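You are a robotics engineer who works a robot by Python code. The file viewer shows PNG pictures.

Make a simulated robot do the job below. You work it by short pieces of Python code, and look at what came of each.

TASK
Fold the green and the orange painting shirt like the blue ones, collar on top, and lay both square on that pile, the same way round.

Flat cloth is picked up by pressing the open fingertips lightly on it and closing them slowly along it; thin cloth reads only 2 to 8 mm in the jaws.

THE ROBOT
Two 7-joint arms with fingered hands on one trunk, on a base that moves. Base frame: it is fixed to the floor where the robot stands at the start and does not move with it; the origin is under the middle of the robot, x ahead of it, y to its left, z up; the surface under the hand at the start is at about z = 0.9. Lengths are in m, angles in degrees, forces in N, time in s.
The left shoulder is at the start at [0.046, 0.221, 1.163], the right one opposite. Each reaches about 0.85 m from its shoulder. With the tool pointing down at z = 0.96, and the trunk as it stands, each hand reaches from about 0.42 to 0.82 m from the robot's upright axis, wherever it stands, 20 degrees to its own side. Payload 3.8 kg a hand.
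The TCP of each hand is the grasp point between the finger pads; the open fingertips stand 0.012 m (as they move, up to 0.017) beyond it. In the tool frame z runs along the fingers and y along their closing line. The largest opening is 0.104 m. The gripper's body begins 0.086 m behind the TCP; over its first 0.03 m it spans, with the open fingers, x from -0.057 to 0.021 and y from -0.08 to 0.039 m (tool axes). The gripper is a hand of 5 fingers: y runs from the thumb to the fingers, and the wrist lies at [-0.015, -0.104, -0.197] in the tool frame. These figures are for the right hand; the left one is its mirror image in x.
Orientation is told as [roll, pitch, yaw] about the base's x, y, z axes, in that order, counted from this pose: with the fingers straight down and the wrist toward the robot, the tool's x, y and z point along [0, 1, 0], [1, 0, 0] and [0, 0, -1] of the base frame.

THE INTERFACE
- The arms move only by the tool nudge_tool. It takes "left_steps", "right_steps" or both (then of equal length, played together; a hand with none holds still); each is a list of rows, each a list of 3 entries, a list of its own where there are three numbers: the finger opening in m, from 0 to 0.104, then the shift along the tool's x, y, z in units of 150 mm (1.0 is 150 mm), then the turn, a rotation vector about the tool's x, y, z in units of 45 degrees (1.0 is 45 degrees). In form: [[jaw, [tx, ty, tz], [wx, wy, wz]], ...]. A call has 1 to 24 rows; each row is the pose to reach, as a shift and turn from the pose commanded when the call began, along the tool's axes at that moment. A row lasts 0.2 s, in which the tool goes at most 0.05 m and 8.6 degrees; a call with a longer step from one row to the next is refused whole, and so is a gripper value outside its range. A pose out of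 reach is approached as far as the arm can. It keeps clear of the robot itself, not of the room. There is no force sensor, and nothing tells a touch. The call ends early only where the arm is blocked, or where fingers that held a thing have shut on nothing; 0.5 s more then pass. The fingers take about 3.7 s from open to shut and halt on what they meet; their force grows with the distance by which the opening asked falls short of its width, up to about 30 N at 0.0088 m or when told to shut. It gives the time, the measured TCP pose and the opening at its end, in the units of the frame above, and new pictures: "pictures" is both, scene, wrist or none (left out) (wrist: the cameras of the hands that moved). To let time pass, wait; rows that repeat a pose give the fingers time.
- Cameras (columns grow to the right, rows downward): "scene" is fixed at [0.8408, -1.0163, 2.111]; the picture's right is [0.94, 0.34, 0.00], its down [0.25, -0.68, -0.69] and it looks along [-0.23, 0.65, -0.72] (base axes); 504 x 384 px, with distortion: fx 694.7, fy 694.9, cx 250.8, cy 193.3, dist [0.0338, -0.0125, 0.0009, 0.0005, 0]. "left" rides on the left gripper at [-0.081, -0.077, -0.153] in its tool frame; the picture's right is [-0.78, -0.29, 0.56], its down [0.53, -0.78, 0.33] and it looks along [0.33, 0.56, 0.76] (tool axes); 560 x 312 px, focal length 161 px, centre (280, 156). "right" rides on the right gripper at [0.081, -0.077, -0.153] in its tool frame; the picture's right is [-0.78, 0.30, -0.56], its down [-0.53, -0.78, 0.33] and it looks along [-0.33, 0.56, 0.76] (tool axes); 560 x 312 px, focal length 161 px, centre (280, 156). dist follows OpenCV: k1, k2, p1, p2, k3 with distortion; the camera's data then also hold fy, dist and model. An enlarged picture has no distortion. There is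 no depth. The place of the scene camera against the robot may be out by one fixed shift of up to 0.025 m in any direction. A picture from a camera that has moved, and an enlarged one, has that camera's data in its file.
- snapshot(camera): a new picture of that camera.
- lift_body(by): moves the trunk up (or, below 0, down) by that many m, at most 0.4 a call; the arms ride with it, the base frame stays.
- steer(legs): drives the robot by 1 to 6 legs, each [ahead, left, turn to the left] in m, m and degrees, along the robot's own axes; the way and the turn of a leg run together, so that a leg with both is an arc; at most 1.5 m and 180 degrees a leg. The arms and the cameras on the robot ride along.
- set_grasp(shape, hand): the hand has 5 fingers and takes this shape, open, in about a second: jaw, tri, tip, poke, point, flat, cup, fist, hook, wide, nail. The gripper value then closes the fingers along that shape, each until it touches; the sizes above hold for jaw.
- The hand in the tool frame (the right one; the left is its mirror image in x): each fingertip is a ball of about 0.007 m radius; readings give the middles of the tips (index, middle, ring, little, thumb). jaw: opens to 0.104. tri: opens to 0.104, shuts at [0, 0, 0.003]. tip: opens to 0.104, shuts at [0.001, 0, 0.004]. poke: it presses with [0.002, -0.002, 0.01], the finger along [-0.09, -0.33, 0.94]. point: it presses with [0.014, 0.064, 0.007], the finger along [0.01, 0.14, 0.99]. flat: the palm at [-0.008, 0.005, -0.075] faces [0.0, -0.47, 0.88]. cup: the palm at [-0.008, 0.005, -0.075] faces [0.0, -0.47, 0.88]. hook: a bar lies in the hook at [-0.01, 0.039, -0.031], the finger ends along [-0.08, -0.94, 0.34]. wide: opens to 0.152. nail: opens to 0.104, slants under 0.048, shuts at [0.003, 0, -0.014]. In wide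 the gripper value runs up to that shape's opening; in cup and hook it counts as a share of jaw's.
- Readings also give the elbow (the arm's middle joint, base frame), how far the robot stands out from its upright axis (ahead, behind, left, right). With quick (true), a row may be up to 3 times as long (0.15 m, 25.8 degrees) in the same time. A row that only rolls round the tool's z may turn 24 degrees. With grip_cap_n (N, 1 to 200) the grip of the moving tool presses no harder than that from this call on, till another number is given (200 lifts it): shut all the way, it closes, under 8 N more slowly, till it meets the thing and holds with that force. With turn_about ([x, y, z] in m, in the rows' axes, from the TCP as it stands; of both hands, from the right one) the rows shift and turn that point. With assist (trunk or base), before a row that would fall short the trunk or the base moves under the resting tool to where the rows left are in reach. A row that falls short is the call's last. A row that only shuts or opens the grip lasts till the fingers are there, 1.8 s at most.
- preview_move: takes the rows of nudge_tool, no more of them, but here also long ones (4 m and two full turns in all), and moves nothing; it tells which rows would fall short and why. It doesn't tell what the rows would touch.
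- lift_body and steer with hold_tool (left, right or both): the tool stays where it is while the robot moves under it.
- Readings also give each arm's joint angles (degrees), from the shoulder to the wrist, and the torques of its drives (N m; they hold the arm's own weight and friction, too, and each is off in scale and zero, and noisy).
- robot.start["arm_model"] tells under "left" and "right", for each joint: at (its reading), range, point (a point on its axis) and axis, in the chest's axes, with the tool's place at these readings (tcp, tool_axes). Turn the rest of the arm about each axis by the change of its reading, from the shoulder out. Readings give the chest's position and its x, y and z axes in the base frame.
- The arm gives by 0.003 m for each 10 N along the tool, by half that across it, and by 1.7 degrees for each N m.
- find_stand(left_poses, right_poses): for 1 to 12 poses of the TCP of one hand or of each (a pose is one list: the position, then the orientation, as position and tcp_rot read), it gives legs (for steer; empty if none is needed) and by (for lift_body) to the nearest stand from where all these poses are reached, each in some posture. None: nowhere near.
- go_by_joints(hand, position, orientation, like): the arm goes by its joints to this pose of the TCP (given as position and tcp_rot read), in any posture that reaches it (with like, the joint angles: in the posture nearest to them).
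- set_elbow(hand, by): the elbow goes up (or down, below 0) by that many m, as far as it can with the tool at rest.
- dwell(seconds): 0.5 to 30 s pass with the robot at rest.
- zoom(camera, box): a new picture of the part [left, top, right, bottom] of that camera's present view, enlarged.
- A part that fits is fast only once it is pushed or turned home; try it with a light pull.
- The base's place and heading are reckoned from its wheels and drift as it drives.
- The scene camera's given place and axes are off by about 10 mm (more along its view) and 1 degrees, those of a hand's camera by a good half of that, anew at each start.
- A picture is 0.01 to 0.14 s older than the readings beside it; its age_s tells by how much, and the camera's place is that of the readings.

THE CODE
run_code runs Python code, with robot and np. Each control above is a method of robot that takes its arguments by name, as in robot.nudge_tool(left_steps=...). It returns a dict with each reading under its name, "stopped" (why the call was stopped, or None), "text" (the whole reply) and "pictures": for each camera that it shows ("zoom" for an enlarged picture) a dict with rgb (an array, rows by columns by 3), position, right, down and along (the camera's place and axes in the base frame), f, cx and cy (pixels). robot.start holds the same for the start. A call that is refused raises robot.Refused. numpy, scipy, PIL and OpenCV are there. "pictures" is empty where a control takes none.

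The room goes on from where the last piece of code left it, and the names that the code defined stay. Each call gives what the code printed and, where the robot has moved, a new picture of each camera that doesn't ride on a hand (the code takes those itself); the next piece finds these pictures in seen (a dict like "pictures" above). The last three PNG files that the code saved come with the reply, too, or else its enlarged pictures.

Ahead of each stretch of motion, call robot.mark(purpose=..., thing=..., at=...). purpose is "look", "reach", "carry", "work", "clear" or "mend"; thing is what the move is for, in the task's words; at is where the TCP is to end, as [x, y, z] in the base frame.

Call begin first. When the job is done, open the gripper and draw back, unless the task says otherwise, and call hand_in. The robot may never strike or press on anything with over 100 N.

Request:
begin()

```text
The code runs in /workdir/runs/start0.
time: 0.0
left_position: [0.5883, 0.1005, 1.1895]
left_tcp_rot: [0.0, -0.4, -0.2]
left_grip_width: 0.1037
left_shape: jaw
left_fingertips: [[-0.0057, 0.0573, 0.0025], [0.0118, 0.0583, 0.0038], [0.0285, 0.0599, 0.0009], [0.0431, 0.0568, -0.0192], [0.0, -0.0587, 0.0023]]
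left_joint angles: [111.1, 30.7, -71.5, 83.8, 69.5, -93.3, 49.1]
left_joint torques: [14.37, 1.34, 9.52, -1.7, -0.77, 0.41, 0.05]
left_elbow: [0.3011, 0.3461, 1.236]
right_position: [0.4678, -0.306, 1.1297]
right_tcp_rot: [-0.1, -0.2, 0.1]
right_grip_width: 0.1037
right_shape: jaw
right_fingertips: [[0.0058, 0.0581, 0.0029], [-0.0116, 0.0585, 0.0034], [-0.0284, 0.0594, -0.0006], [-0.0434, 0.0569, -0.0194], [0.0, -0.0591, 0.0022]]
right_joint angles: [67.0, 68.5, -25.2, 118.3, -108.0, 98.3, -144.4]
right_joint torques: [10.23, 4.62, 7.32, 0.03, -0.47, -0.76, 0.02]
right_elbow: [0.162, -0.4881, 1.126]
trunk travel left (down, up): [-0.24, 0.217]
robot x, y, heading: [-0.0013, -0.0012, 0.2]
stands out: [0.66, 0.32, 0.42, 0.57]
chest position: [0.0062, -0.0001, 1.1675]
chest axes: [[0.9923, 0.0, -0.1242], [0.0, 1.0, 0.0001], [0.1242, -0.0001, 0.9923]]
at 0 s; pictures: scene
```

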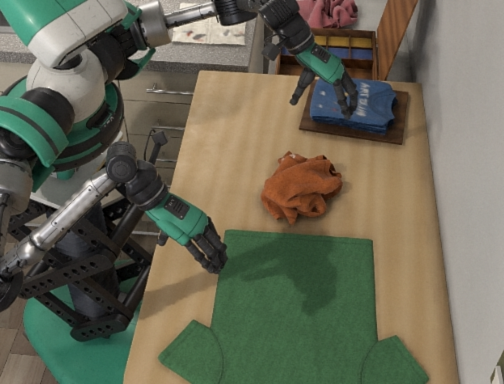

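```python
import numpy as np, cv2
from PIL import Image
print(robot.start.keys())
for k,v in robot.start['pictures'].items():
    print(k,{a:(b if a!='rgb' else b.shape) for a,b in v.items()})
def save(p,name,s=1):
    im=Image.fromarray(p['rgb'].astype(np.uint8))
    if s!=1: im=im.resize((int(im.width*s),int(im.height*s)),Image.LANCZOS)
    im.save(name)
r=robot.snapshot(camera='left'); L0=r['pictures']['left']; save(L0,'l.png',2)
r=robot.snapshot(camera='right'); R0=r['pictures']['right']; save(R0,'r.png',2)
r=robot.snapshot(camera='scene'); S0=r['pictures']['scene']; save(S0,'s.png',2)
print(r['text'])
print(robot.start['arm_model'])
```

```text
dict_keys(['stopped', 'text', 'time', 'left_position', 'left_tcp_rot', 'left_grip_width', 'left_shape', 'left_fingertips', 'left_joint angles', 'left_joint torques', 'left_elbow', 'right_position', 'right_tcp_rot', 'right_grip_width', 'right_shape', 'right_fingertips', 'right_joint angles', 'right_joint torques', 'right_elbow', 'trunk travel left (down, up)', 'robot x, y, heading', 'stands out', 'chest position', 'chest axes', 'pictures', 'arm_model'])
scene {'position': array([ 0.8408, -1.0163,  2.111 ]), 'right': array([0.9403, 0.3405, 0.    ]), 'down': array([ 0.2464, -0.6806, -0.69  ]), 'along': array([-0.2349,  0.6488, -0.7238]), 'f': 694.7, 'cx': 250.8, 'cy': 193.3, 'fy': 694.9, 'dist': array([ 0.0338, -0.0125,  0.0009,  0.0005,  0.    ]), 'model': 'radial', 'age_s': 0.023, 'rgb': (384, 504, 3)}
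right {'position': array([ 0.3898, -0.2247,  1.2823]), 'right': array([ 0.2952, -0.7745,  0.5594]), 'down': array([-0.7753, -0.5363, -0.3335]), 'along': array([ 0.5584, -0.3353, -0.7588]), 'f': 161.0, 'cx': 280.0, 'cy': 156.0, 'age_s': 0.021, 'rgb': (312, 560, 3)}
left {'position': array([0.5111, 0.019 , 1.3416]), 'right': array([-0.2949, -0.776 , -0.5577]), 'down': array([-0.7724,  0.5372, -0.3388]), 'along': array([ 0.5624,  0.3308, -0.7577]), 'f': 161.0, 'cx': 280.0, 'cy': 156.0, 'age_s': 0.042, 'rgb': (312, 560, 3)}
taken
{'left': {'at': [111.07, 30.73, -71.5, 83.82, 69.47, -93.34, 49.09], 'range': [[-66.0, 170.0], [-23.0, 147.0], [-147.0, 147.0], [2.0, 144.0], [-164.0, 164.0], [-115.0, 115.0], [-172.0, 172.0]], 'point': [[0.0397, 0.1521, 0.0002], [0.0397, 0.2212, 0.0002], [0.1099, 0.2659, 0.0273], [0.2839, 0.3463, 0.1044], [0.3507, 0.2846, 0.1646], [0.4449, 0.1161, 0.2763], [0.4835, 0.116, 0.2372]], 'axis': [[0.0, -1.0, 0.0001], [-0.3598, 0.0001, 0.933], [-0.802, -0.511, -0.3093], [0.4925, -0.2728, -0.8265], [-0.4223, 0.7554, -0.501], [-0.54, -0.6536, -0.5303], [-0.7022, 0.0024, 0.712]], 'slides': [False, False, False, False, False, False, False], 'tcp': [0.5745, 0.1007, 0.0947], 'tool_axes': [[0.0028, 1.0, -0.0006], [0.9912, -0.0027, 0.1323], [0.1323, -0.0009, -0.9912]]}, 'right': {'at': [67.04, 68.54, -25.23, 118.25, -107.97, 98.33, -144.39], 'range': [[-66.0, 170.0], [-23.0, 147.0], [-147.0, 147.0], [2.0, 144.0], [-164.0, 164.0], [-115.0, 115.0], [-172.0, 172.0]], 'point': [[0.0397, -0.152, 0.0002], [0.0397, -0.221, 0.0002], [0.0692, -0.3026, -0.0123], [0.1593, -0.4882, -0.0213], [0.2278, -0.4496, 0.0542], [0.3333, -0.3207, 0.2026], [0.3717, -0.3207, 0.1632]], 'axis': [[0.0, -1.0, 0.0001], [-0.3899, 0.0, -0.9209], [0.337, -0.9307, -0.1426], [-0.609, -0.331, 0.7208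], [0.4729, 0.578, 0.665], [-0.4177, 0.8116, -0.4083], [0.6991, 0.0, -0.715]], 'slides': [False, False, False, False, False, False, False], 'tcp': [0.4621, -0.3058, 0.0203], 'tool_axes': [[-0.0017, 1.0, -0.0016], [0.9918, 0.0019, 0.128], [0.128, -0.0014, -0.9918]]}}
at 0 s; pictures: l.png, r.png, s.png
```

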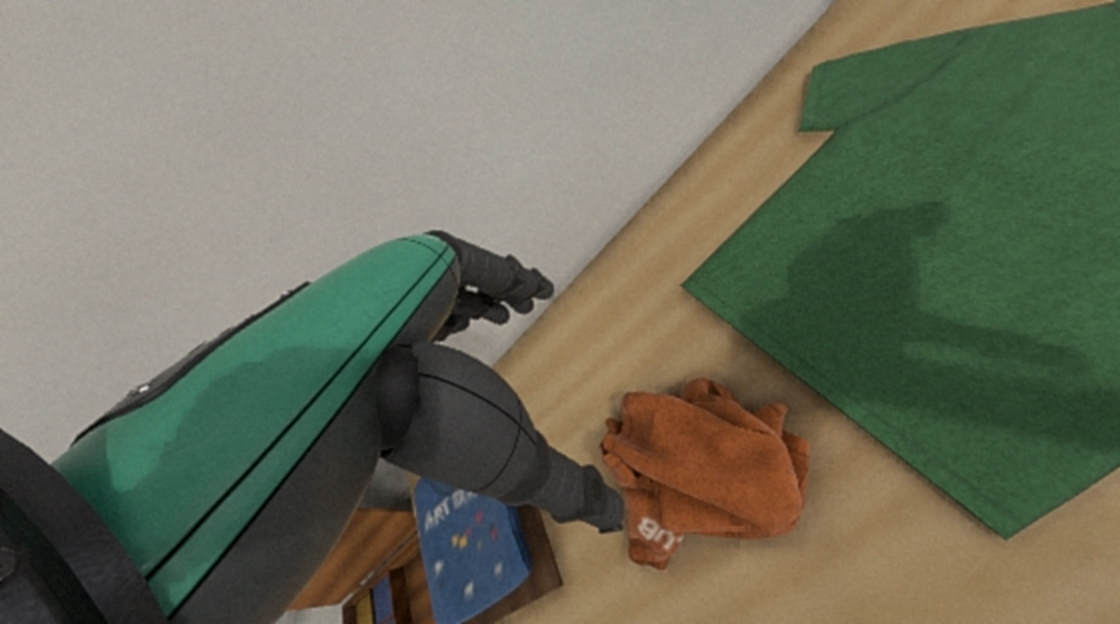

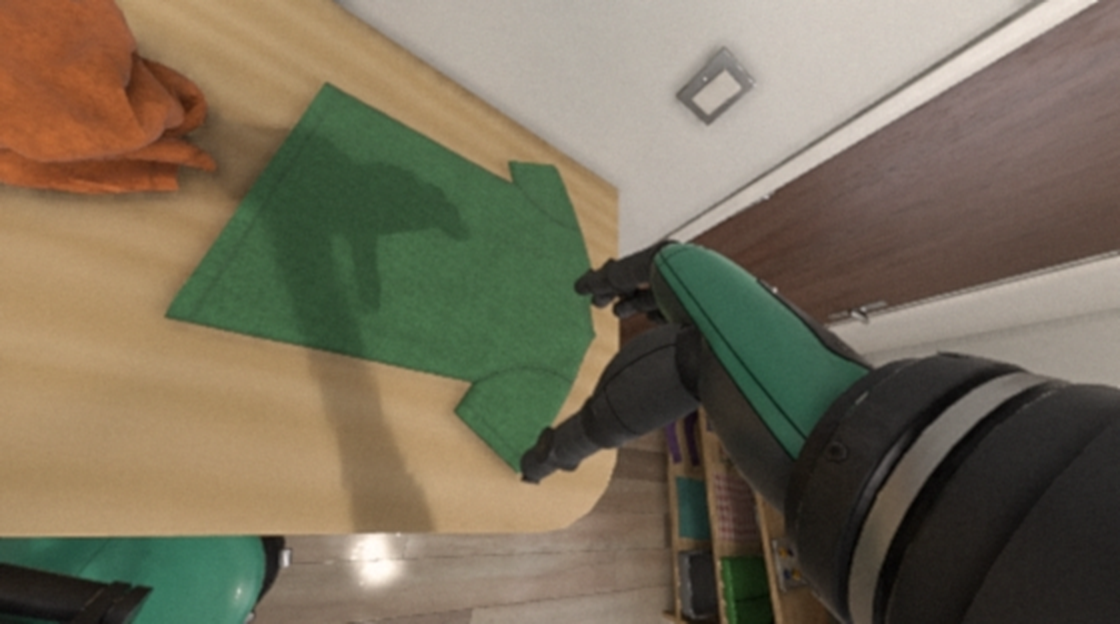

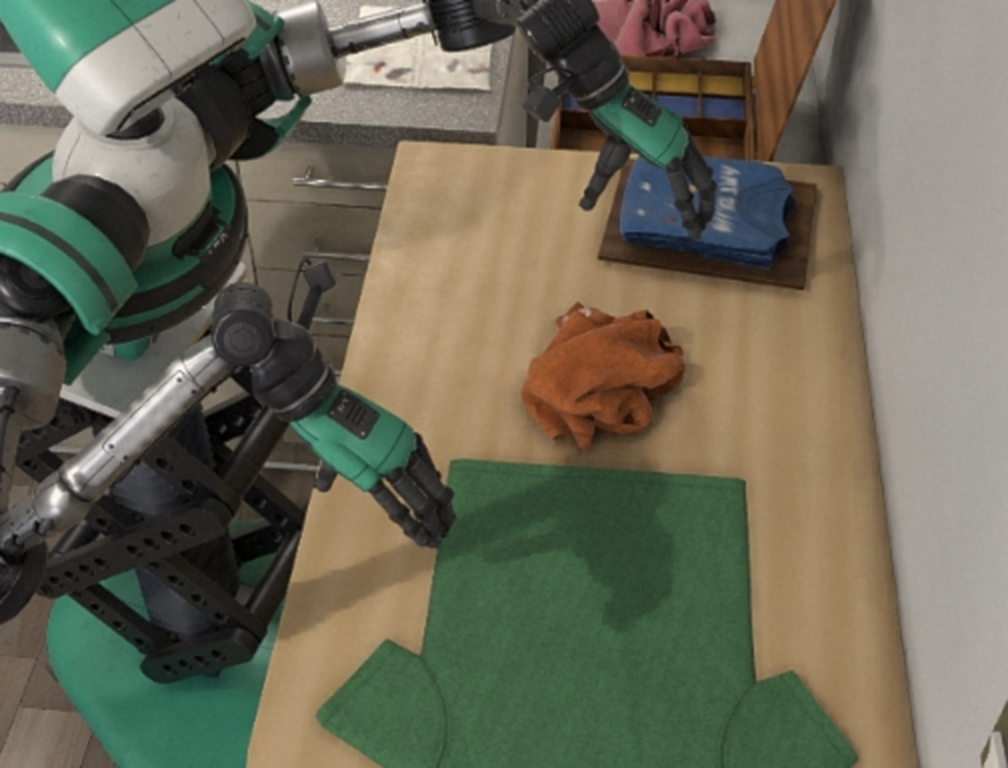

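```python
r=robot.zoom(camera='scene',box=[290,60,420,160]); Z1=r['pictures']['zoom']; save(Z1,'z1.png',2)
print({a:(b if a!='rgb' else b.shape) for a,b in Z1.items()})
r=robot.zoom(camera='scene',box=[240,135,360,235]); Z2=r['pictures']['zoom']; save(Z2,'z2.png',2)
r=robot.zoom(camera='left',box=[170,220,300,312]); Z3=r['pictures']['zoom']; save(Z3,'z3.png',2)
```

```text
{'position': array([ 0.8408, -1.0163,  2.111 ]), 'right': array([0.9403, 0.3405, 0.    ]), 'down': array([ 0.2464, -0.6806, -0.69  ]), 'along': array([-0.2349,  0.6488, -0.7238]), 'f': 2660.8, 'cx': -146.4, 'cy': 510.0, 'age_s': 0.023, 'rgb': (383, 504, 3)}
at 0 s; pictures: z1.png, z2.png, z3.png
```

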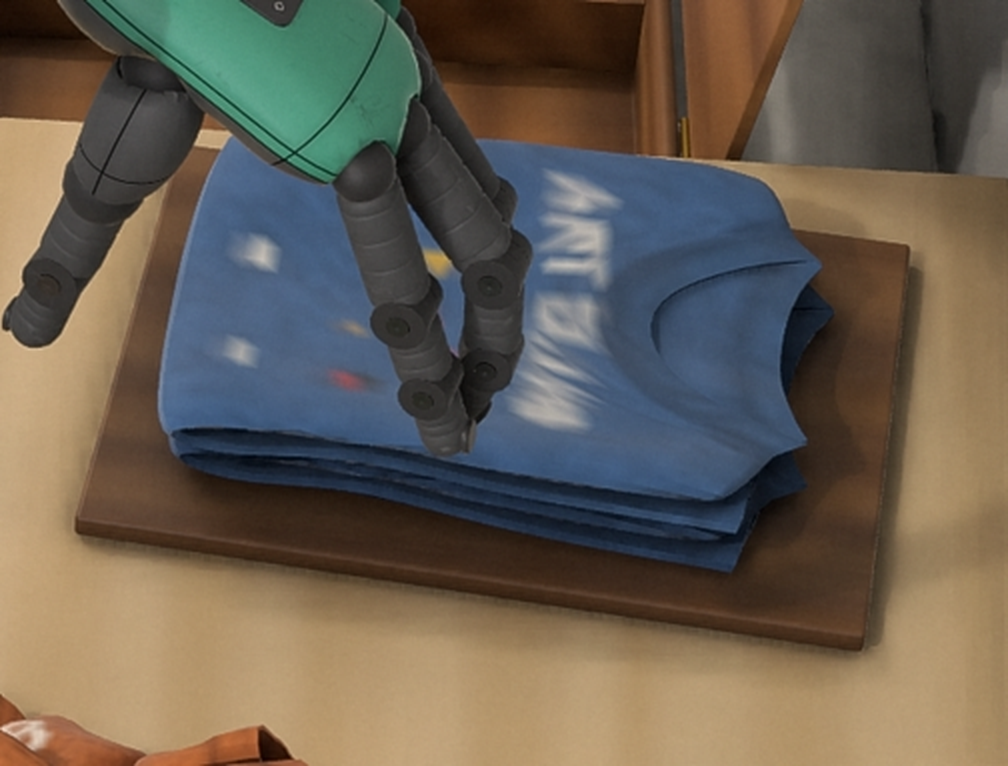

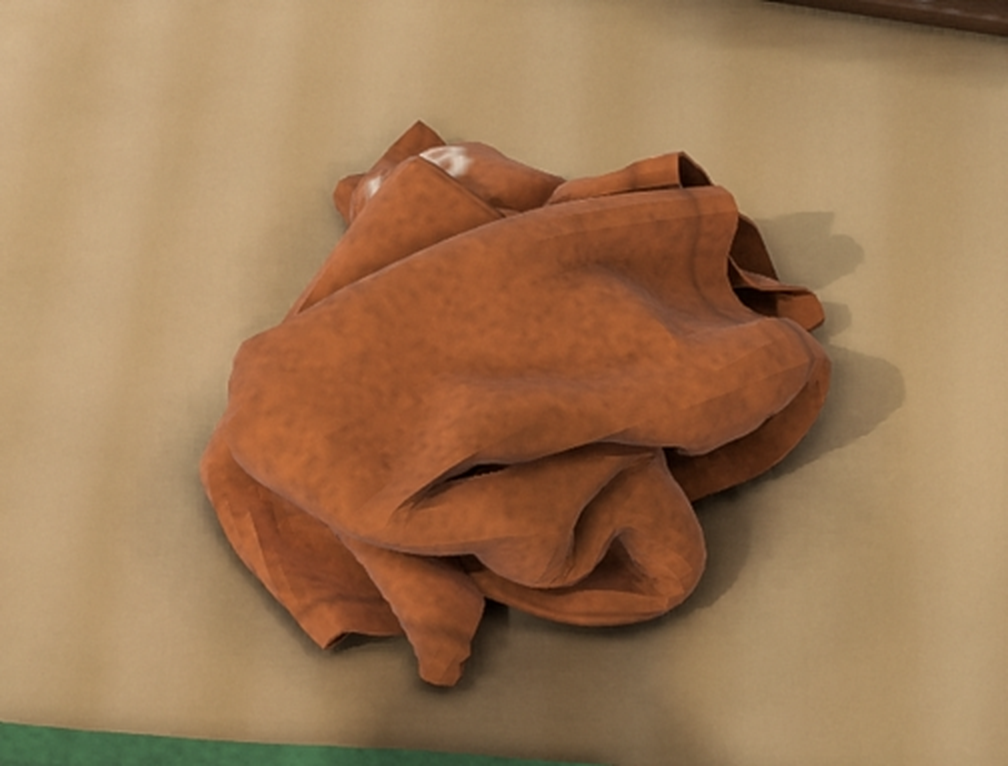

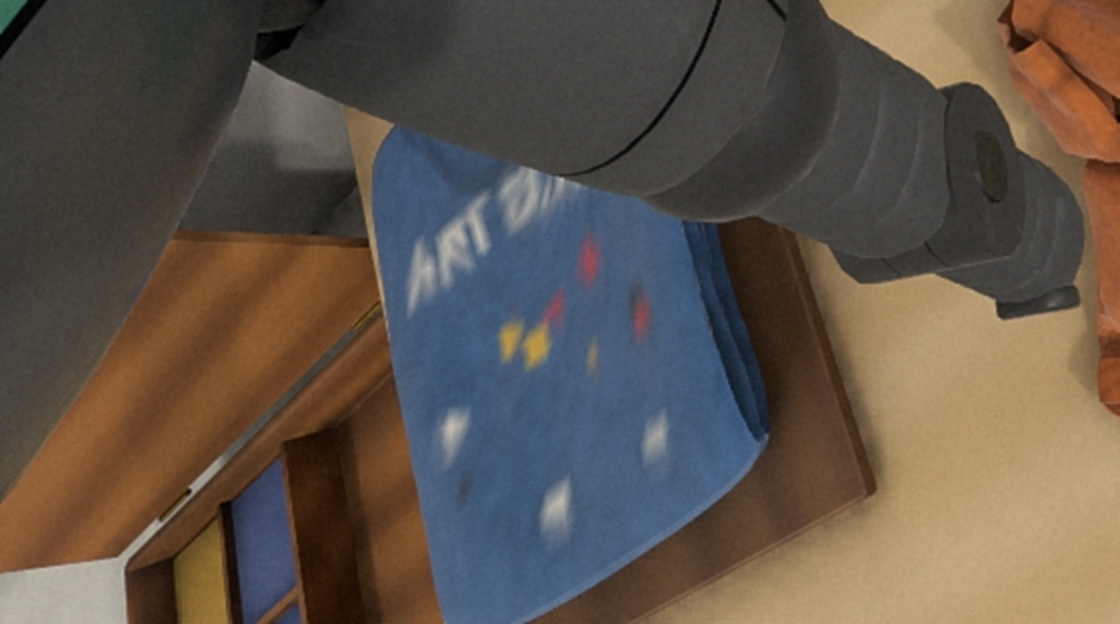

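```python
def proj(p,P):
    P=np.asarray(P,float); d=P-np.array(p['position'])
    x=d@np.array(p['right']); y=d@np.array(p['down']); z=d@np.array(p['along'])
    z=np.where(z<1e-3,np.nan,z)
    x=x/z;y=y/z
    if p.get('dist') is not None:
        k1,k2,p1,p2,k3=p['dist']; r2=x*x+y*y; f=1+k1*r2+k2*r2**2+k3*r2**3
        x,y=x*f+2*p1*x*y+p2*(r2+2*x*x), y*f+p1*(r2+2*y*y)+2*p2*x*y
    return np.stack([p['f']*x+p['cx'],p.get('fy',p['f'])*y+p['cy']],-1)
def ray(p,u,v):
    x=(u-p['cx'])/p['f'];y=(v-p['cy'])/p.get('fy',p['f'])
    if p.get('dist') is not None:
        q=cv2.undistortPoints(np.array([[[x,y]]],float),np.eye(3),np.array(p['dist']))[0,0];x,y=q
    d=x*np.array(p['right'])+y*np.array(p['down'])+np.array(p['along'])
    return np.array(p['position']),d/np.linalg.norm(d)
def onz(p,u,v,z=0.9):
    o,d=ray(p,u,v); return o+d*(z-o[2])/d[2]
def tri(*obs):
    A=np.zeros((3,3));b=np.zeros(3);rs=[]
    for p,u,v in obs:
        o,d=ray(p,u,v);M=np.eye(3)-np.outer(d,d);A+=M;b+=M@o;rs.append((o,M))
    X=np.linalg.solve(A,b)
    return X,[round(float(np.linalg.norm(M@(X-o))),4) for o,M in rs]
def ortho(p,x0=0.1,x1=1.2,y0=-0.9,y1=0.7,z=0.9,res=0.0015,name=None,grid=0.1):
    # picture: up=+x, left=+y
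    xs=np.arange(x1,x0,-res);ys=np.arange(y1,y0,-res)
    X,Y=np.meshgrid(xs,ys,indexing='ij')
    uv=proj(p,np.stack([X,Y,np.full_like(X,z)],-1)).astype(np.float32)
    uv=np.nan_to_num(uv,nan=-100)
    im=cv2.remap(p['rgb'].astype(np.uint8),uv[...,0],uv[...,1],cv2.INTER_CUBIC)
    im=np.ascontiguousarray(im)
    if grid:
        ov=im.copy()
        for x in np.arange(np.ceil(x0/grid)*grid,x1,grid):
            r=int(round((x1-x)/res));cv2.line(ov,(0,r),(im.shape[1],r),(255,255,255),1)
        for y in np.arange(np.ceil(y0/grid)*grid,y1,grid):
            c=int(round((y1-y)/res));cv2.line(ov,(c,0),(c,im.shape[0]),(255,255,255),1)
        im=cv2.addWeighted(im,0.75,ov,0.25,0)
        for x in np.arange(np.ceil(x0/grid)*grid,x1,grid):
            r=int(round((x1-x)/res));cv2.putText(im,f'{x:.2f}',(2,r-2),0,0.4,(255,255,0),1)
        for y in np.arange(np.ceil(y0/grid)*grid,y1,grid):
            c=int(round((y1-y)/res));cv2.putText(im,f'{y:.2f}',(c+2,12),0,0.4,(255,255,0),1)
    if name: Image.fromarray(im).save(name)
    return im
ortho(S0,name='o1.png');ortho(R0,name='o2.png');ortho(L0,name='o3.png')
for nm,obs in {'hem near':[(S0,225.5,230),(R0,83,158),(L0,504,269.5)],'hem far':[(S0,372.5,239.5),(R0,164,41),(L0,341,142.5)],'far sleeve low':[(S0,396.5,335.5),(R0,255,81),(L0,399.5,65.5)],'near sleeve low':[(S0,193.5,320),(R0,227.5,205.5)]}.items():
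    print(nm,tri(*obs),[onz(*o).round(3) for o in obs])
```

```text
hem near (array([ 0.43085824, -0.07088061,  0.91752764]), [0.0075, 0.0063, 0.0135]) [array([ 0.433, -0.06 ,  0.9  ]), array([ 0.439, -0.065,  0.9  ]), array([ 0.413, -0.073,  0.9  ])]
hem far (array([0.7528713 , 0.01808379, 0.90849111]), [0.0038, 0.002, 0.0049]) [array([0.756, 0.027, 0.9  ]), array([0.762, 0.026, 0.9  ]), array([0.753, 0.015, 0.9  ])]
far sleeve low (array([ 0.85283879, -0.21248359,  0.91610238]), [0.0043, 0.0062, 0.0073]) [array([ 0.857, -0.202,  0.9  ]), array([ 0.874, -0.205,  0.9  ]), array([ 0.861, -0.227,  0.9  ])]
near sleeve low (array([ 0.46621131, -0.31389783,  0.91336638]), [0.0032, 0.0032]) [array([ 0.459, -0.308,  0.9  ]), array([ 0.472, -0.315,  0.9  ])]
at 0 s; pictures: o1.png, o2.png, o3.png
```

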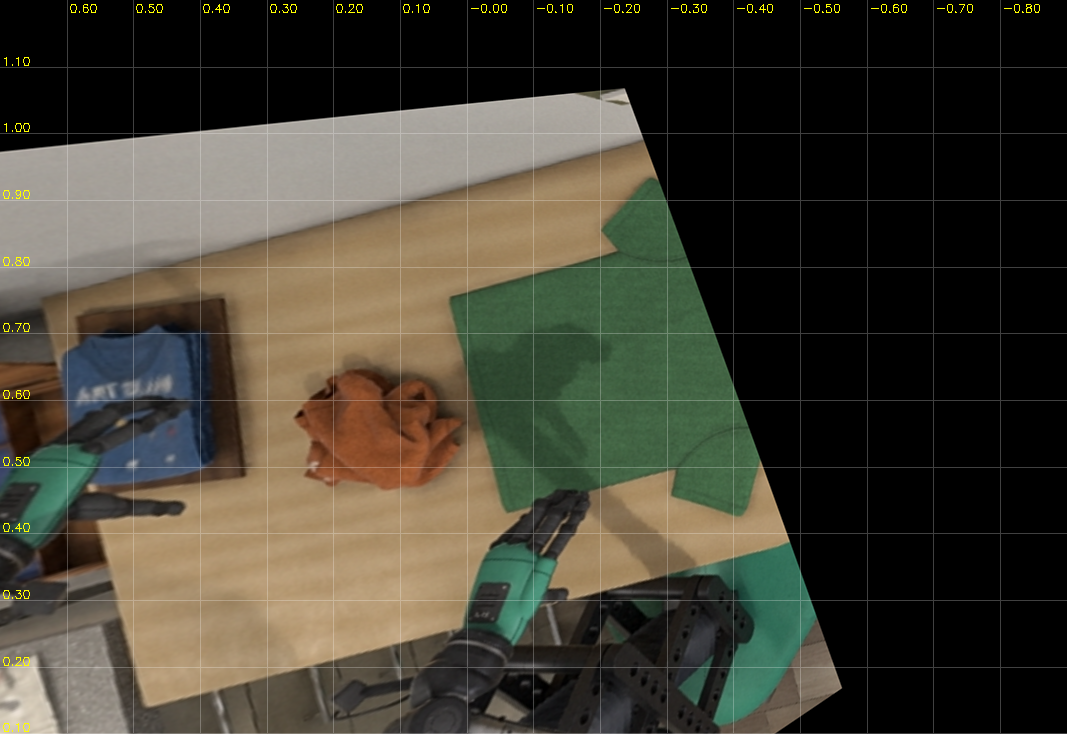

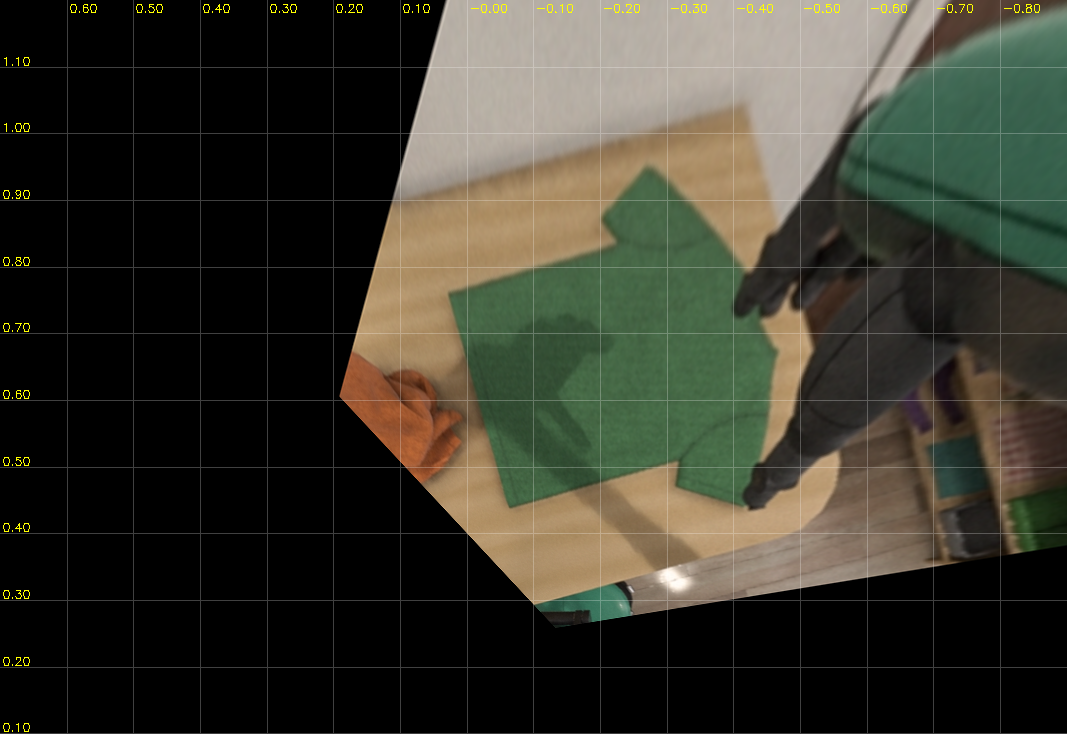

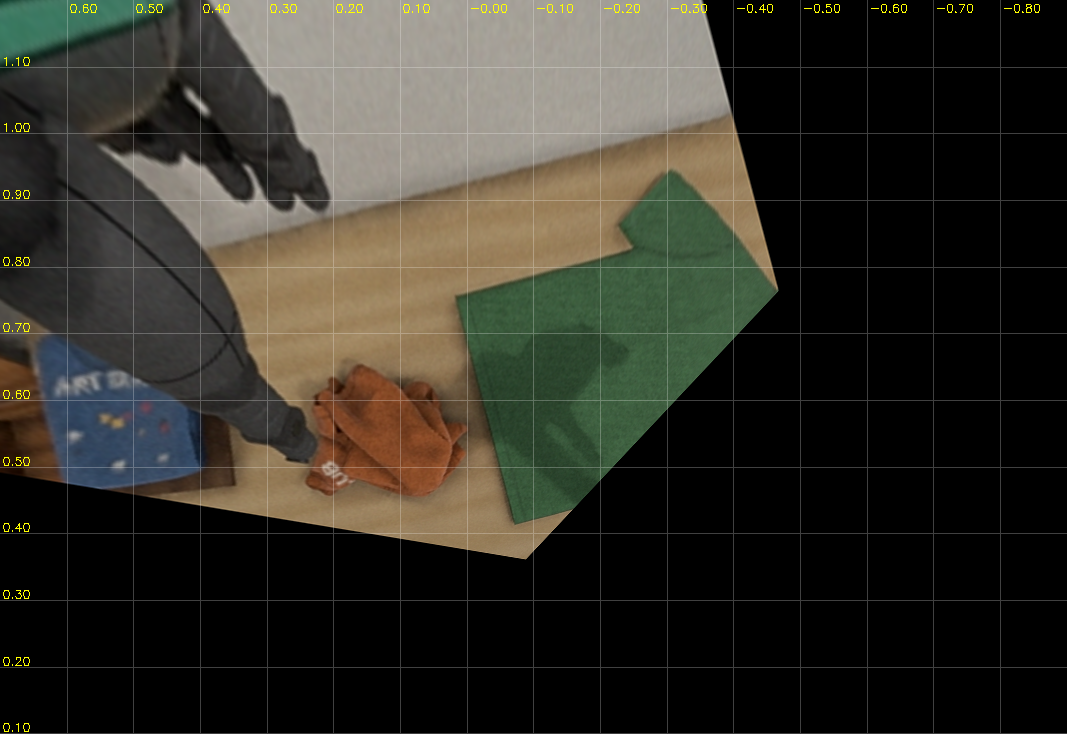

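```python
from scipy.spatial.transform import Rotation as Rot
RB=np.array([[0,1,0],[1,0,0],[0,0,-1.]]).T
def rpy2R(r): return Rot.from_euler('xyz',r,degrees=True).as_matrix()@RB
def R2rpy(R): return Rot.from_matrix(R@RB.T).as_euler('xyz',degrees=True)
def tips(st,h):
    R=rpy2R(st[h+'_tcp_rot']); return np.array(st[h+'_position'])+np.array(st[h+'_fingertips'])@R.T
st=robot.start
def zoomto(cam,box,name=None,s=2,pts=None):
    p=robot.zoom(camera=cam,box=[int(b) for b in box])['pictures']['zoom']
    if name:
        im=cv2.resize(p['rgb'].astype(np.uint8),None,fx=s,fy=s,interpolation=cv2.INTER_CUBIC)
        if pts is not None:
            for q in proj(p,pts):
                if np.all(np.isfinite(q)): cv2.circle(im,(int((q[0]+.5)*s),int((q[1]+.5)*s)),3,(255,0,0),-1)
        Image.fromarray(im).save(name)
    return p
Za=zoomto('right',[210,60,350,250],'a.png')
Zb=zoomto('scene',[140,200,250,290],'b.png',pts=tips(st,'right'))
Zc=zoomto('scene',[275,55,385,145],'c.png',pts=tips(st,'left'))
```

```text
at 0 s; pictures: a.png, b.png, c.png
```

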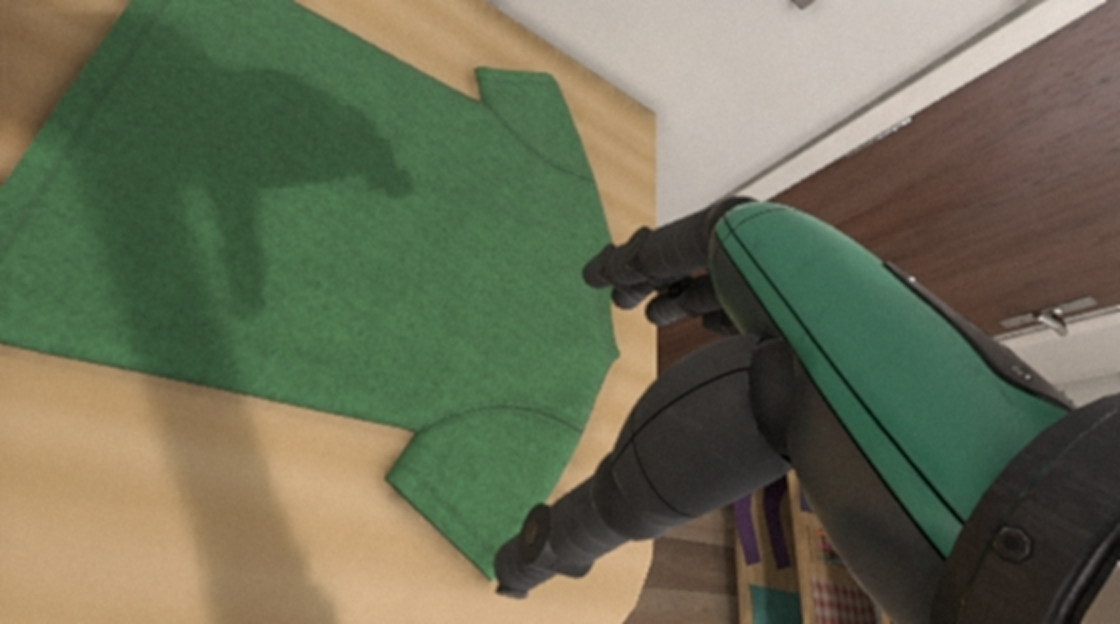

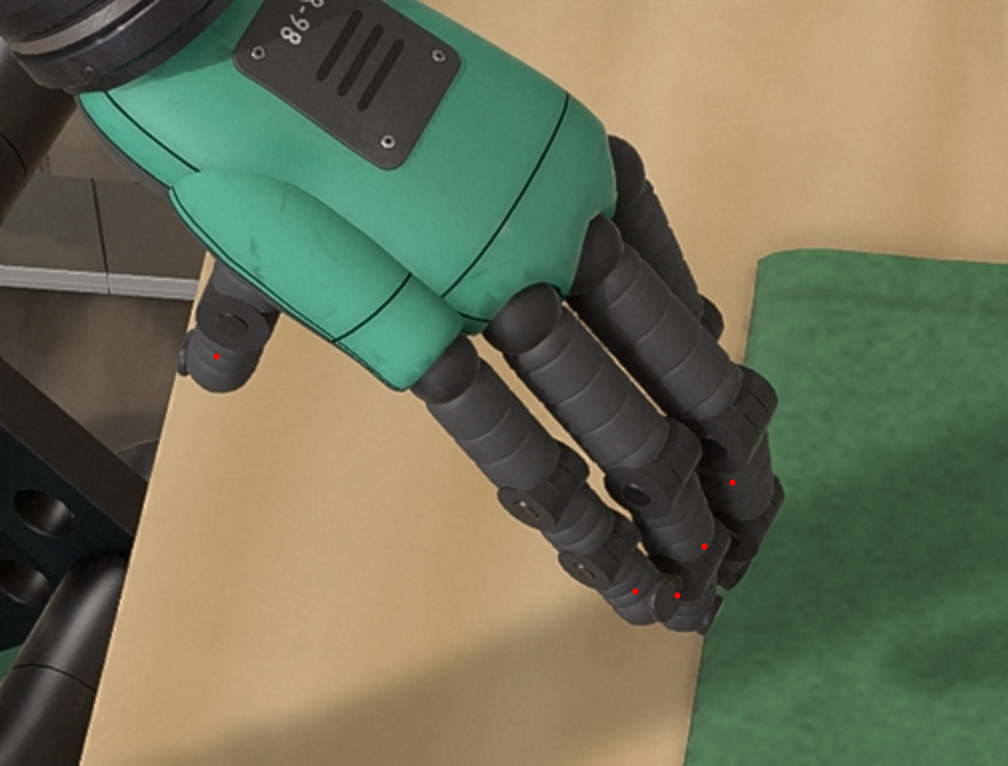

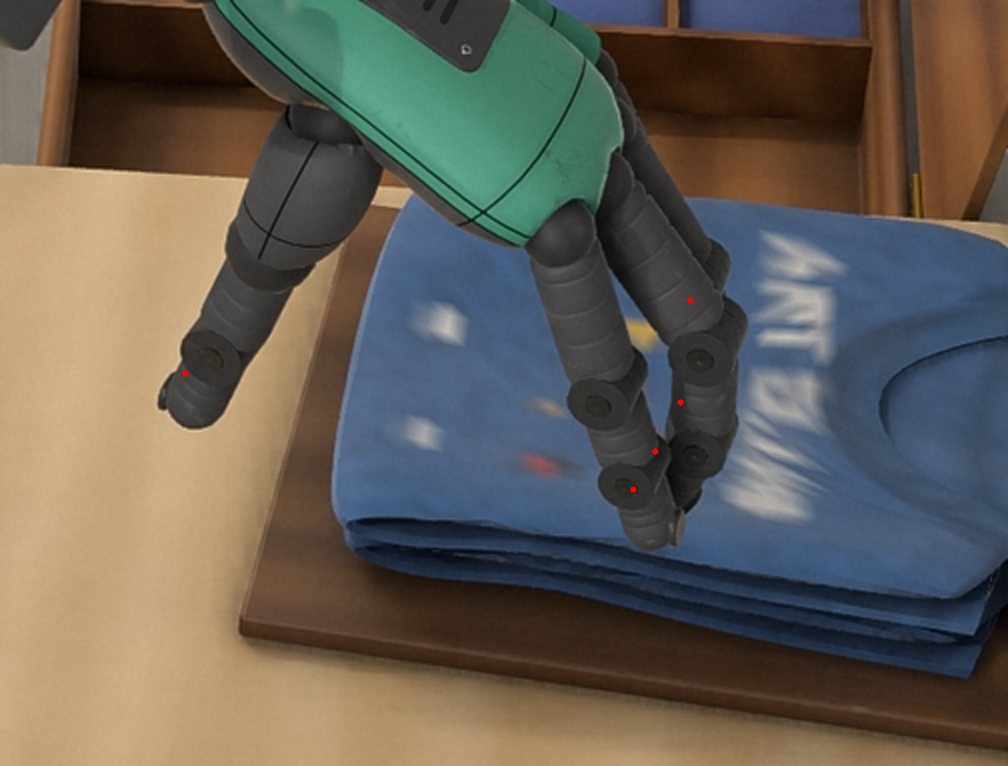

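```python
TH=np.radians(14.2)
U=np.array([np.cos(TH),np.sin(TH),0]);V=np.array([-np.sin(TH),np.cos(TH),0])
def T2B(u,v,z): return U*u+V*v+np.array([0,0,z])
def B2T(P): P=np.asarray(P);return np.stack([P@U,P@V,P[...,2]],-1)
def orthoT(p,u0=0.2,u1=0.95,v0=-0.75,v1=0.5,z=0.905,res=0.0012,name=None,grid=0.05,pts=None):
    us=np.arange(u1,u0,-res);vs=np.arange(v1,v0,-res)
    A,B=np.meshgrid(us,vs,indexing='ij')
    P=A[...,None]*U+B[...,None]*V+np.array([0,0,z])
    uv=np.nan_to_num(proj(p,P).astype(np.float32),nan=-100)
    im=np.ascontiguousarray(cv2.remap(p['rgb'].astype(np.uint8),uv[...,0],uv[...,1],cv2.INTER_CUBIC))
    if grid:
        ov=im.copy()
        gu=np.arange(np.ceil(u0/grid)*grid,u1,grid);gv=np.arange(np.ceil(v0/grid)*grid,v1,grid)
        for x in gu:
            r=int(round((u1-x)/res));cv2.line(ov,(0,r),(im.shape[1],r),(255,255,255),1)
        for y in gv:
            c=int(round((v1-y)/res));cv2.line(ov,(c,0),(c,im.shape[0]),(255,255,255),1)
        im=cv2.addWeighted(im,0.8,ov,0.2,0)
        for x in gu:
            r=int(round((u1-x)/res));cv2.putText(im,f'{x:.2f}',(2,r-2),0,0.38,(255,255,0),1)
        for y in gv:
            c=int(round((v1-y)/res));cv2.putText(im,f'{y:.2f}',(c+2,12),0,0.35,(255,255,0),1)
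    if pts is not None:
        for q in pts: cv2.circle(im,(int((v1-q[1])/res),int((u1-q[0])/res)),3,(255,0,0),-1)
    if name: Image.fromarray(im).save(name)
    return im
orthoT(S0,name='o1.png');orthoT(R0,name='o2.png');orthoT(S0,u0=-0.6,u1=0.8,v0=-0.4,v1=1.6,z=0.1,res=0.002,grid=0.1,name='o3.png')
def pose(u,v,z,yaw=0,pitch=0,roll=0): return list(T2B(u,v,z).round(4))+[roll,pitch,yaw+14.2]
Lp=[pose(0.41,-0.19,0.915),pose(0.54,-0.19,0.93),pose(0.735,-0.19,0.915),pose(0.6,-0.19,0.95)]
Rp=[pose(0.34,-0.48,0.915),pose(0.61,-0.48,0.93),pose(0.82,-0.48,0.915,pitch=-15),pose(0.53,-0.48,0.95)]
r=robot.find_stand(left_poses=Lp,right_poses=Rp);print(r['text'])
```

```text
legs: [[0.15, 0.0, 0.0]]
by: 0.0
at 0 s; pictures: scene, o1.png, o2.png, o3.png
```

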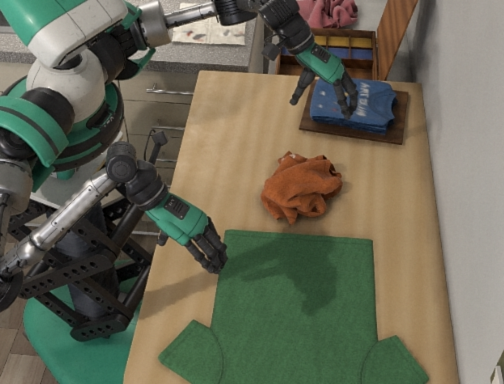

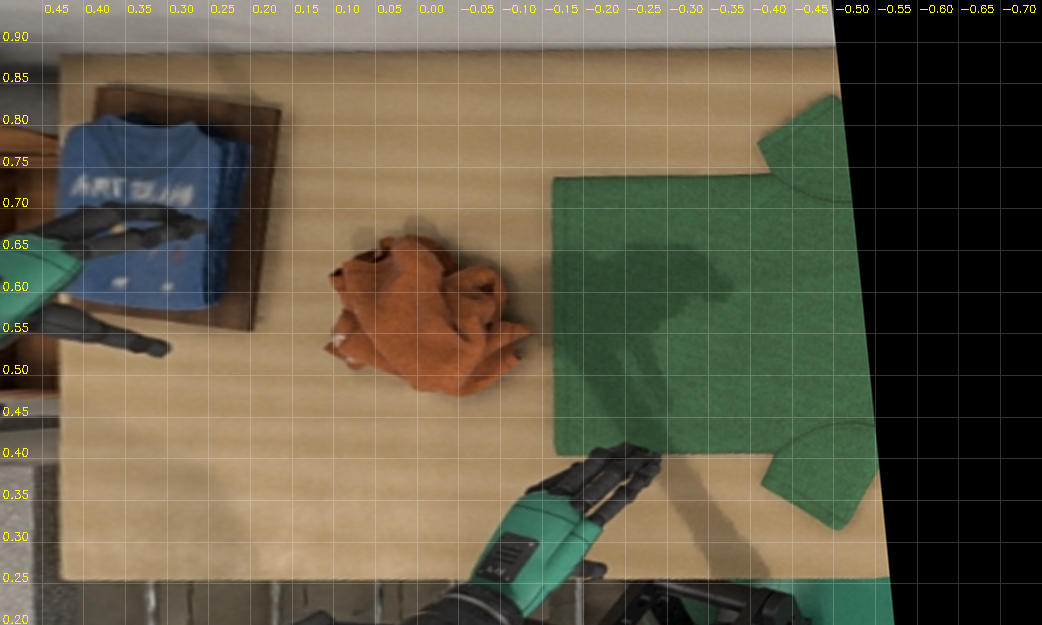

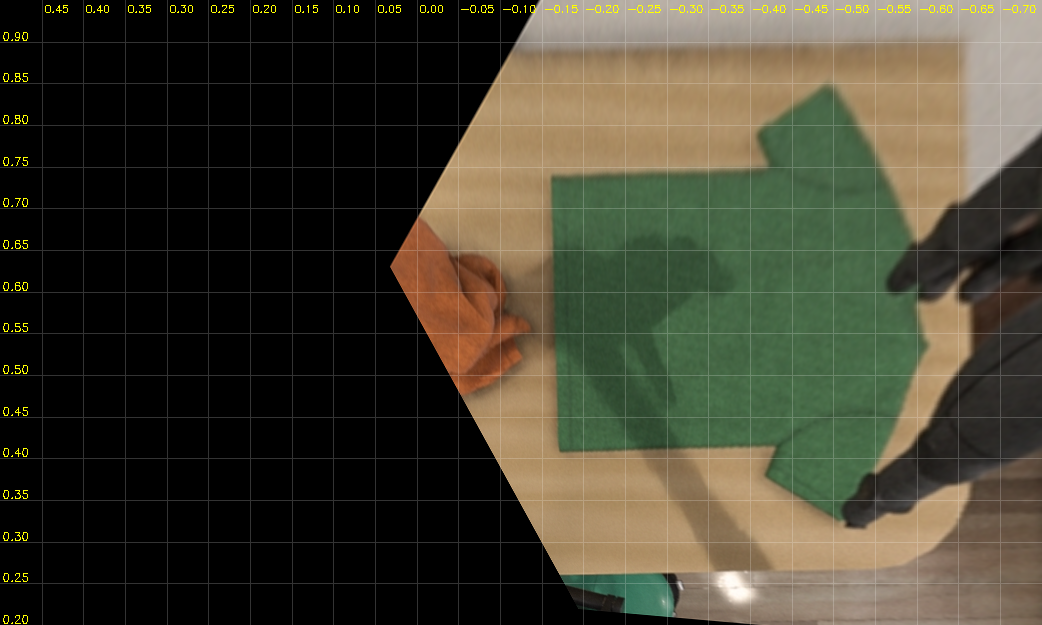

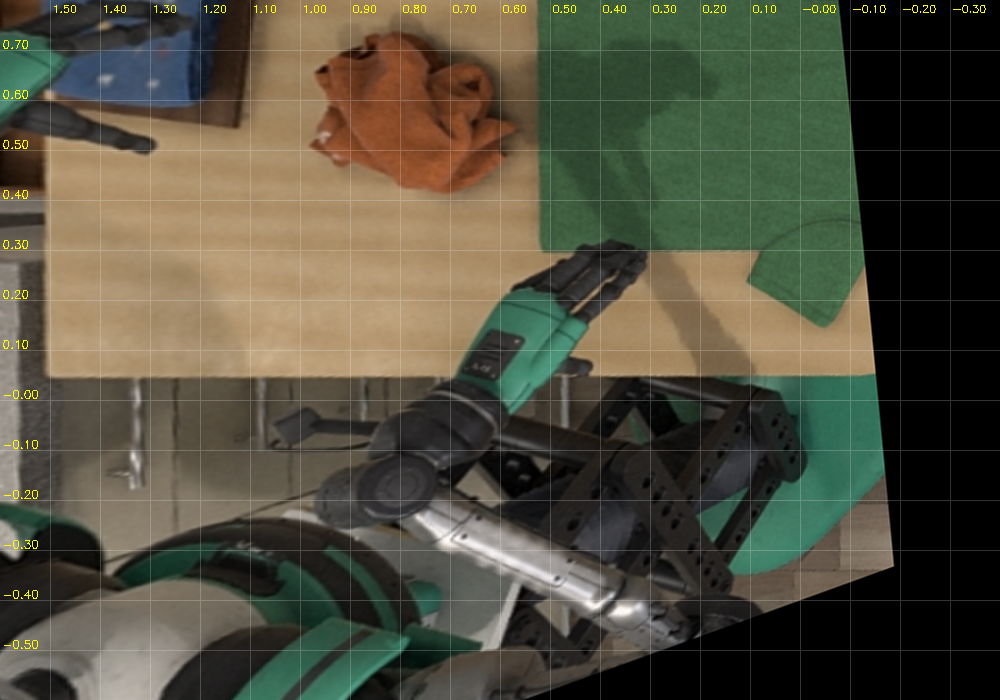

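```python
from scipy.optimize import least_squares
AM=robot.start['arm_model']
def rodr(a,t):
    K=np.array([[0,-a[2],a[1]],[a[2],0,-a[0]],[-a[1],a[0],0]]);return np.eye(3)+np.sin(t)*K+(1-np.cos(t))*K@K
def fk(h,q,full=False):
    m=AM[h];R=np.eye(3);t=np.zeros(3);pts=[];axs=[]
    for i in range(7):
        a=np.array(m['axis'][i]);a=a/np.linalg.norm(a);p=np.array(m['point'][i])
        pts.append(R@p+t);axs.append(R@a)
        Ri=rodr(a,np.radians(q[i]-m['at'][i]));ti=p-Ri@p
        t=R@ti+t;R=R@Ri
    P=R@np.array(m['tcp'])+t;Rt=R@np.array(m['tool_axes']).T
    return (P,Rt,np.array(pts),np.array(axs)) if full else (P,Rt)
def jac(h,q):
    P,Rt,pts,axs=fk(h,q,True)
    return np.vstack([np.cross(axs,P-pts).T,axs.T]),P,Rt,pts
def chest_at(u,v,head,dz=0):
    a=TH+np.radians(head);Rz=rodr([0,0,1],a)
    Rc=np.array(robot.start['chest axes']).T
    return T2B(u,v,0)+Rz@np.array([0.0062,0,1.1675+dz]),Rz@Rc
def ik(h,P,R,ch,q0,it=60,null=0.05):
    cp,cR=ch;P=cR.T@(np.array(P)-cp);R=cR.T@R
    rg=np.array(AM[h]['range']);q=np.array(q0,float);mid=rg.mean(1);half=(rg[:,1]-rg[:,0])/2
    for k in range(it):
        J,p,r,pts=jac(h,q)
        e=np.r_[P-p,Rot.from_matrix(R@r.T).as_rotvec()*0.3];J=J*np.array([1,1,1,.3,.3,.3])[:,None]
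        Ji=J.T@np.linalg.inv(J@J.T+1e-4*np.eye(6))
        g=-((q-mid)/half)**5*(null if k<it-10 else 0)*4
        dq=Ji@e+(np.eye(7)-Ji@J)@g
        n=np.abs(dq).max()
        if n>0.3:dq*=0.3/n
        q=np.clip(q+np.degrees(dq),rg[:,0]+1,rg[:,1]-1)
    J,p,r,pts=jac(h,q)
    err=np.linalg.norm(P-p);er=np.degrees(np.linalg.norm(Rot.from_matrix(R@r.T).as_rotvec()))
    mar=np.minimum(q-rg[:,0],rg[:,1]-q)
    return q,err,er,mar,pts@cR.T+cp
def TR(yaw=0,pitch=0,roll=0): return rpy2R([roll,pitch,yaw+14.2])
for h in('left','right'):
    print(h,fk(h,AM[h]['at'],True)[2].round(3).tolist())
def chk(stand,seq):
    ch=chest_at(*stand)
    for h in seq:
        q=cur[h+'_joint angles']
        for s in seq[h]:
            q,e,er,mar,pts=ik(h,T2B(*s[:3]),TR(*s[3:]),ch,q)
            print(' ',h[0],s,'err %.3f %.1f'%(e,er),'mar %d j%d'%(mar.min(),mar.argmin()+1),q.round().astype(int).tolist(),'elb',B2T(pts[3]).round(2).tolist())
cur=robot.start
seq={'left':[(0.41,-0.19,0.915,0,0),(0.54,-0.19,0.93,0,0),(0.735,-0.19,0.915,0,0),(0.6,-0.19,0.95,0,-20)],
'right':[(0.34,-0.48,0.915,0,0),(0.61,-0.48,0.93,0,0),(0.81,-0.48,0.915,0,0),(0.81,-0.48,0.915,0,-15),(0.53,-0.48,0.95,0,-20)]}
for stand in [(0.0,-0.33,0,0),(0.0,-0.33,0,0.1),(0.05,-0.33,0,0.1),(0.05,-0.25,0,0.15)]:
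    print(stand);chk(stand,seq)
```

```text
left [[0.04, 0.152, 0.0], [0.04, 0.221, 0.0], [0.11, 0.266, 0.027], [0.284, 0.346, 0.104], [0.351, 0.285, 0.165], [0.445, 0.116, 0.276], [0.484, 0.116, 0.237]]
right [[0.04, -0.152, 0.0], [0.04, -0.221, 0.0], [0.069, -0.303, -0.012], [0.159, -0.488, -0.021], [0.228, -0.45, 0.054], [0.333, -0.321, 0.203], [0.372, -0.321, 0.163]]
(0.0, -0.33, 0, 0)
  l (0.41, -0.19, 0.915, 0, 0) err 0.000 0.0 mar 4 j4 [79, 63, -83, 139, 42, -82, 79] elb [0.2, 0.14, 1.12]
  l (0.54, -0.19, 0.93, 0, 0) err 0.000 0.0 mar 32 j4 [82, 50, -79, 112, 48, -75, 64] elb [0.25, 0.1, 1.11]
  l (0.735, -0.19, 0.915, 0, 0) err 0.000 0.0 mar 40 j2 [84, 18, -72, 48, 52, -60, 33] elb [0.33, -0.05, 1.11]
  l (0.6, -0.19, 0.95, 0, -20) err 0.000 0.0 mar 32 j4 [70, 48, -70, 111, 23, -68, 67] elb [0.24, 0.09, 1.08]
  r (0.34, -0.48, 0.915, 0, 0) err 0.080 11.5 mar 1 j4 [71, 72, -79, 143, -143, 85, -98] elb [0.15, -0.82, 1.12]
  r (0.61, -0.48, 0.93, 0, 0) err 0.000 0.0 mar 42 j5 [99, 43, -98, 95, -121, 62, -119] elb [0.28, -0.73, 1.17]
  r (0.81, -0.48, 0.915, 0, 0) err 0.051 1.0 mar 15 j7 [93, 9, -100, 26, -95, 46, -157] elb [0.34, -0.57, 1.14]
  r (0.81, -0.48, 0.915, 0, -15) err 0.000 0.0 mar 18 j4 [91, 5, -99, 20, -105, 32, -151] elb [0.34, -0.55, 1.13]
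  r (0.53, -0.48, 0.95, 0, -20) err 0.000 0.0 mar 8 j5 [94, 59, -98, 127, -156, 68, -95] elb [0.22, -0.79, 1.15]
(0.0, -0.33, 0, 0.1)
  l (0.41, -0.19, 0.915, 0, 0) err 0.000 0.0 mar 11 j4 [58, 59, -80, 132, 23, -75, 79] elb [0.18, 0.13, 1.16]
  l (0.54, -0.19, 0.93, 0, 0) err 0.000 0.0 mar 37 j4 [63, 47, -73, 107, 34, -70, 63] elb [0.23, 0.08, 1.15]
  l (0.735, -0.19, 0.915, 0, 0) err 0.000 0.0 mar 34 j4 [75, 11, -67, 36, 45, -50, 29] elb [0.32, -0.08, 1.16]
  l (0.6, -0.19, 0.95, 0, -20) err 0.000 0.0 mar 39 j4 [53, 44, -65, 105, 8, -60, 68] elb [0.22, 0.07, 1.11]
  r (0.34, -0.48, 0.915, 0, 0) err 0.010 2.4 mar 1 j4 [59, 67, -91, 143, -163, 78, -93] elb [0.16, -0.81, 1.18]
  r (0.61, -0.48, 0.93, 0, 0) err 0.000 0.0 mar 32 j5 [89, 40, -101, 89, -131, 54, -113] elb [0.28, -0.72, 1.22]
  r (0.81, -0.48, 0.915, 0, 0) err 0.084 2.8 mar 15 j7 [82, 7, -102, 21, -95, 39, -157] elb [0.33, -0.56, 1.18]
  r (0.81, -0.48, 0.915, 0, -15) err 0.034 1.3 mar 14 j4 [82, 3, -115, 16, -96, 21, -146] elb [0.33, -0.54, 1.17]
  r (0.53, -0.48, 0.95, 0, -20) err 0.027 8.1 mar 1 j5 [91, 54, -112, 120, -163, 63, -81] elb [0.24, -0.77, 1.23]
(0.05, -0.33, 0, 0.1)
  l (0.41, -0.19, 0.915, 0, 0) err 0.000 0.0 mar 3 j4 [53, 63, -81, 141, 17, -79, 83] elb [0.21, 0.14, 1.15]
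  l (0.54, -0.19, 0.93, 0, 0) err 0.000 0.0 mar 26 j4 [60, 52, -73, 118, 30, -73, 68] elb [0.26, 0.1, 1.15]
  l (0.735, -0.19, 0.915, 0, 0) err 0.000 0.0 mar 47 j2 [69, 24, -68, 63, 39, -57, 42] elb [0.35, -0.01, 1.14]
  l (0.6, -0.19, 0.95, 0, -20) err 0.000 0.0 mar 28 j4 [48, 49, -64, 116, 4, -65, 71] elb [0.24, 0.09, 1.11]
  r (0.34, -0.48, 0.915, 0, 0) err 0.071 14.0 mar 1 j4 [65, 71, -104, 143, -163, 81, -86] elb [0.2, -0.82, 1.19]
  r (0.61, -0.48, 0.93, 0, 0) err 0.000 0.0 mar 26 j5 [87, 47, -100, 102, -137, 59, -108] elb [0.31, -0.74, 1.22]
  r (0.81, -0.48, 0.915, 0, 0) err 0.013 0.4 mar 1 j4 [83, -3, -95, 3, -93, 39, -169] elb [0.38, -0.5, 1.19]
  r (0.81, -0.48, 0.915, 0, -15) err 0.427 30.6 mar 1 j2 [121, -22, -104, 3, -105, 73, -171] elb [0.34, -0.41, 1.36]
  r (0.53, -0.48, 0.95, 0, -20) err 0.679 31.3 mar 1 j2 [158, -22, -102, 3, -104, 103, -171] elb [0.23, -0.41, 1.49]
(0.05, -0.25, 0, 0.15)
  l (0.41, -0.19, 0.915, 0, 0) err 0.000 0.0 mar 15 j4 [48, 43, -85, 128, 7, -86, 86] elb [0.25, 0.15, 1.14]
  l (0.54, -0.19, 0.93, 0, 0) err 0.000 0.0 mar 36 j4 [54, 36, -74, 108, 19, -76, 72] elb [0.29, 0.12, 1.15]
  l (0.735, -0.19, 0.915, 0, 0) err 0.000 0.0 mar 32 j2 [67, 10, -69, 49, 32, -53, 46] elb [0.35, -0.01, 1.18]
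  l (0.6, -0.19, 0.95, 0, -20) err 0.000 0.0 mar 39 j4 [44, 32, -66, 105, -7, -68, 72] elb [0.26, 0.1, 1.11]
  r (0.34, -0.48, 0.915, 0, 0) err 0.055 19.1 mar 1 j4 [13, 86, -60, 143, -163, 60, -91] elb [0.12, -0.76, 1.27]
  r (0.61, -0.48, 0.93, 0, 0) err 0.000 0.0 mar 22 j5 [72, 56, -89, 98, -141, 50, -118] elb [0.27, -0.7, 1.23]
  r (0.81, -0.48, 0.915, 0, 0) err 0.031 9.5 mar 1 j7 [77, 5, -94, 5, -86, 34, -171] elb [0.37, -0.47, 1.21]
  r (0.81, -0.48, 0.915, 0, -15) err 0.396 37.2 mar 1 j2 [110, -22, -109, 3, -106, 72, -171] elb [0.35, -0.34, 1.36]
  r (0.53, -0.48, 0.95, 0, -20) err 0.725 33.0 mar 1 j2 [157, -22, -104, 3, -103, 106, -171] elb [0.23, -0.33, 1.53]
at 0 s; pictures: none, as the robot has not moved
```

```python
Zd=zoomto('left',[300,100,540,300],'a.png')
Ze=zoomto('right',[60,20,300,250],'b.png',pts=tips(st,'right'))
Zf=zoomto('left',[200,110,330,290],'c.png',pts=tips(st,'left'))
h2=lambda x,y:((x+.5)/2-.5,(y+.5)/2-.5)
for nm,a,b in [('A',(255,252),(555,512)),('B',(238,350),(655,438)),('red',(348,380),(640,318)),('corner',(170,432),(767,437)),('tray',(76,520),(868,487))]:
    X,e=tri((Z1,*h2(*a)),(Z3,*h2(*b)));print(nm,B2T(X).round(3),e)
```

```text
A [0.615 0.401 0.877] [0.0061, 0.0061]
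B [0.609 0.324 0.888] [0.003, 0.003]
red [0.649 0.299 0.9  ] [0.004, 0.004]
corner [0.583 0.269 0.89 ] [0.0014, 0.0014]
tray [0.551 0.256 0.857] [0.0024, 0.0024]
at 0 s; pictures: a.png, b.png, c.png
```

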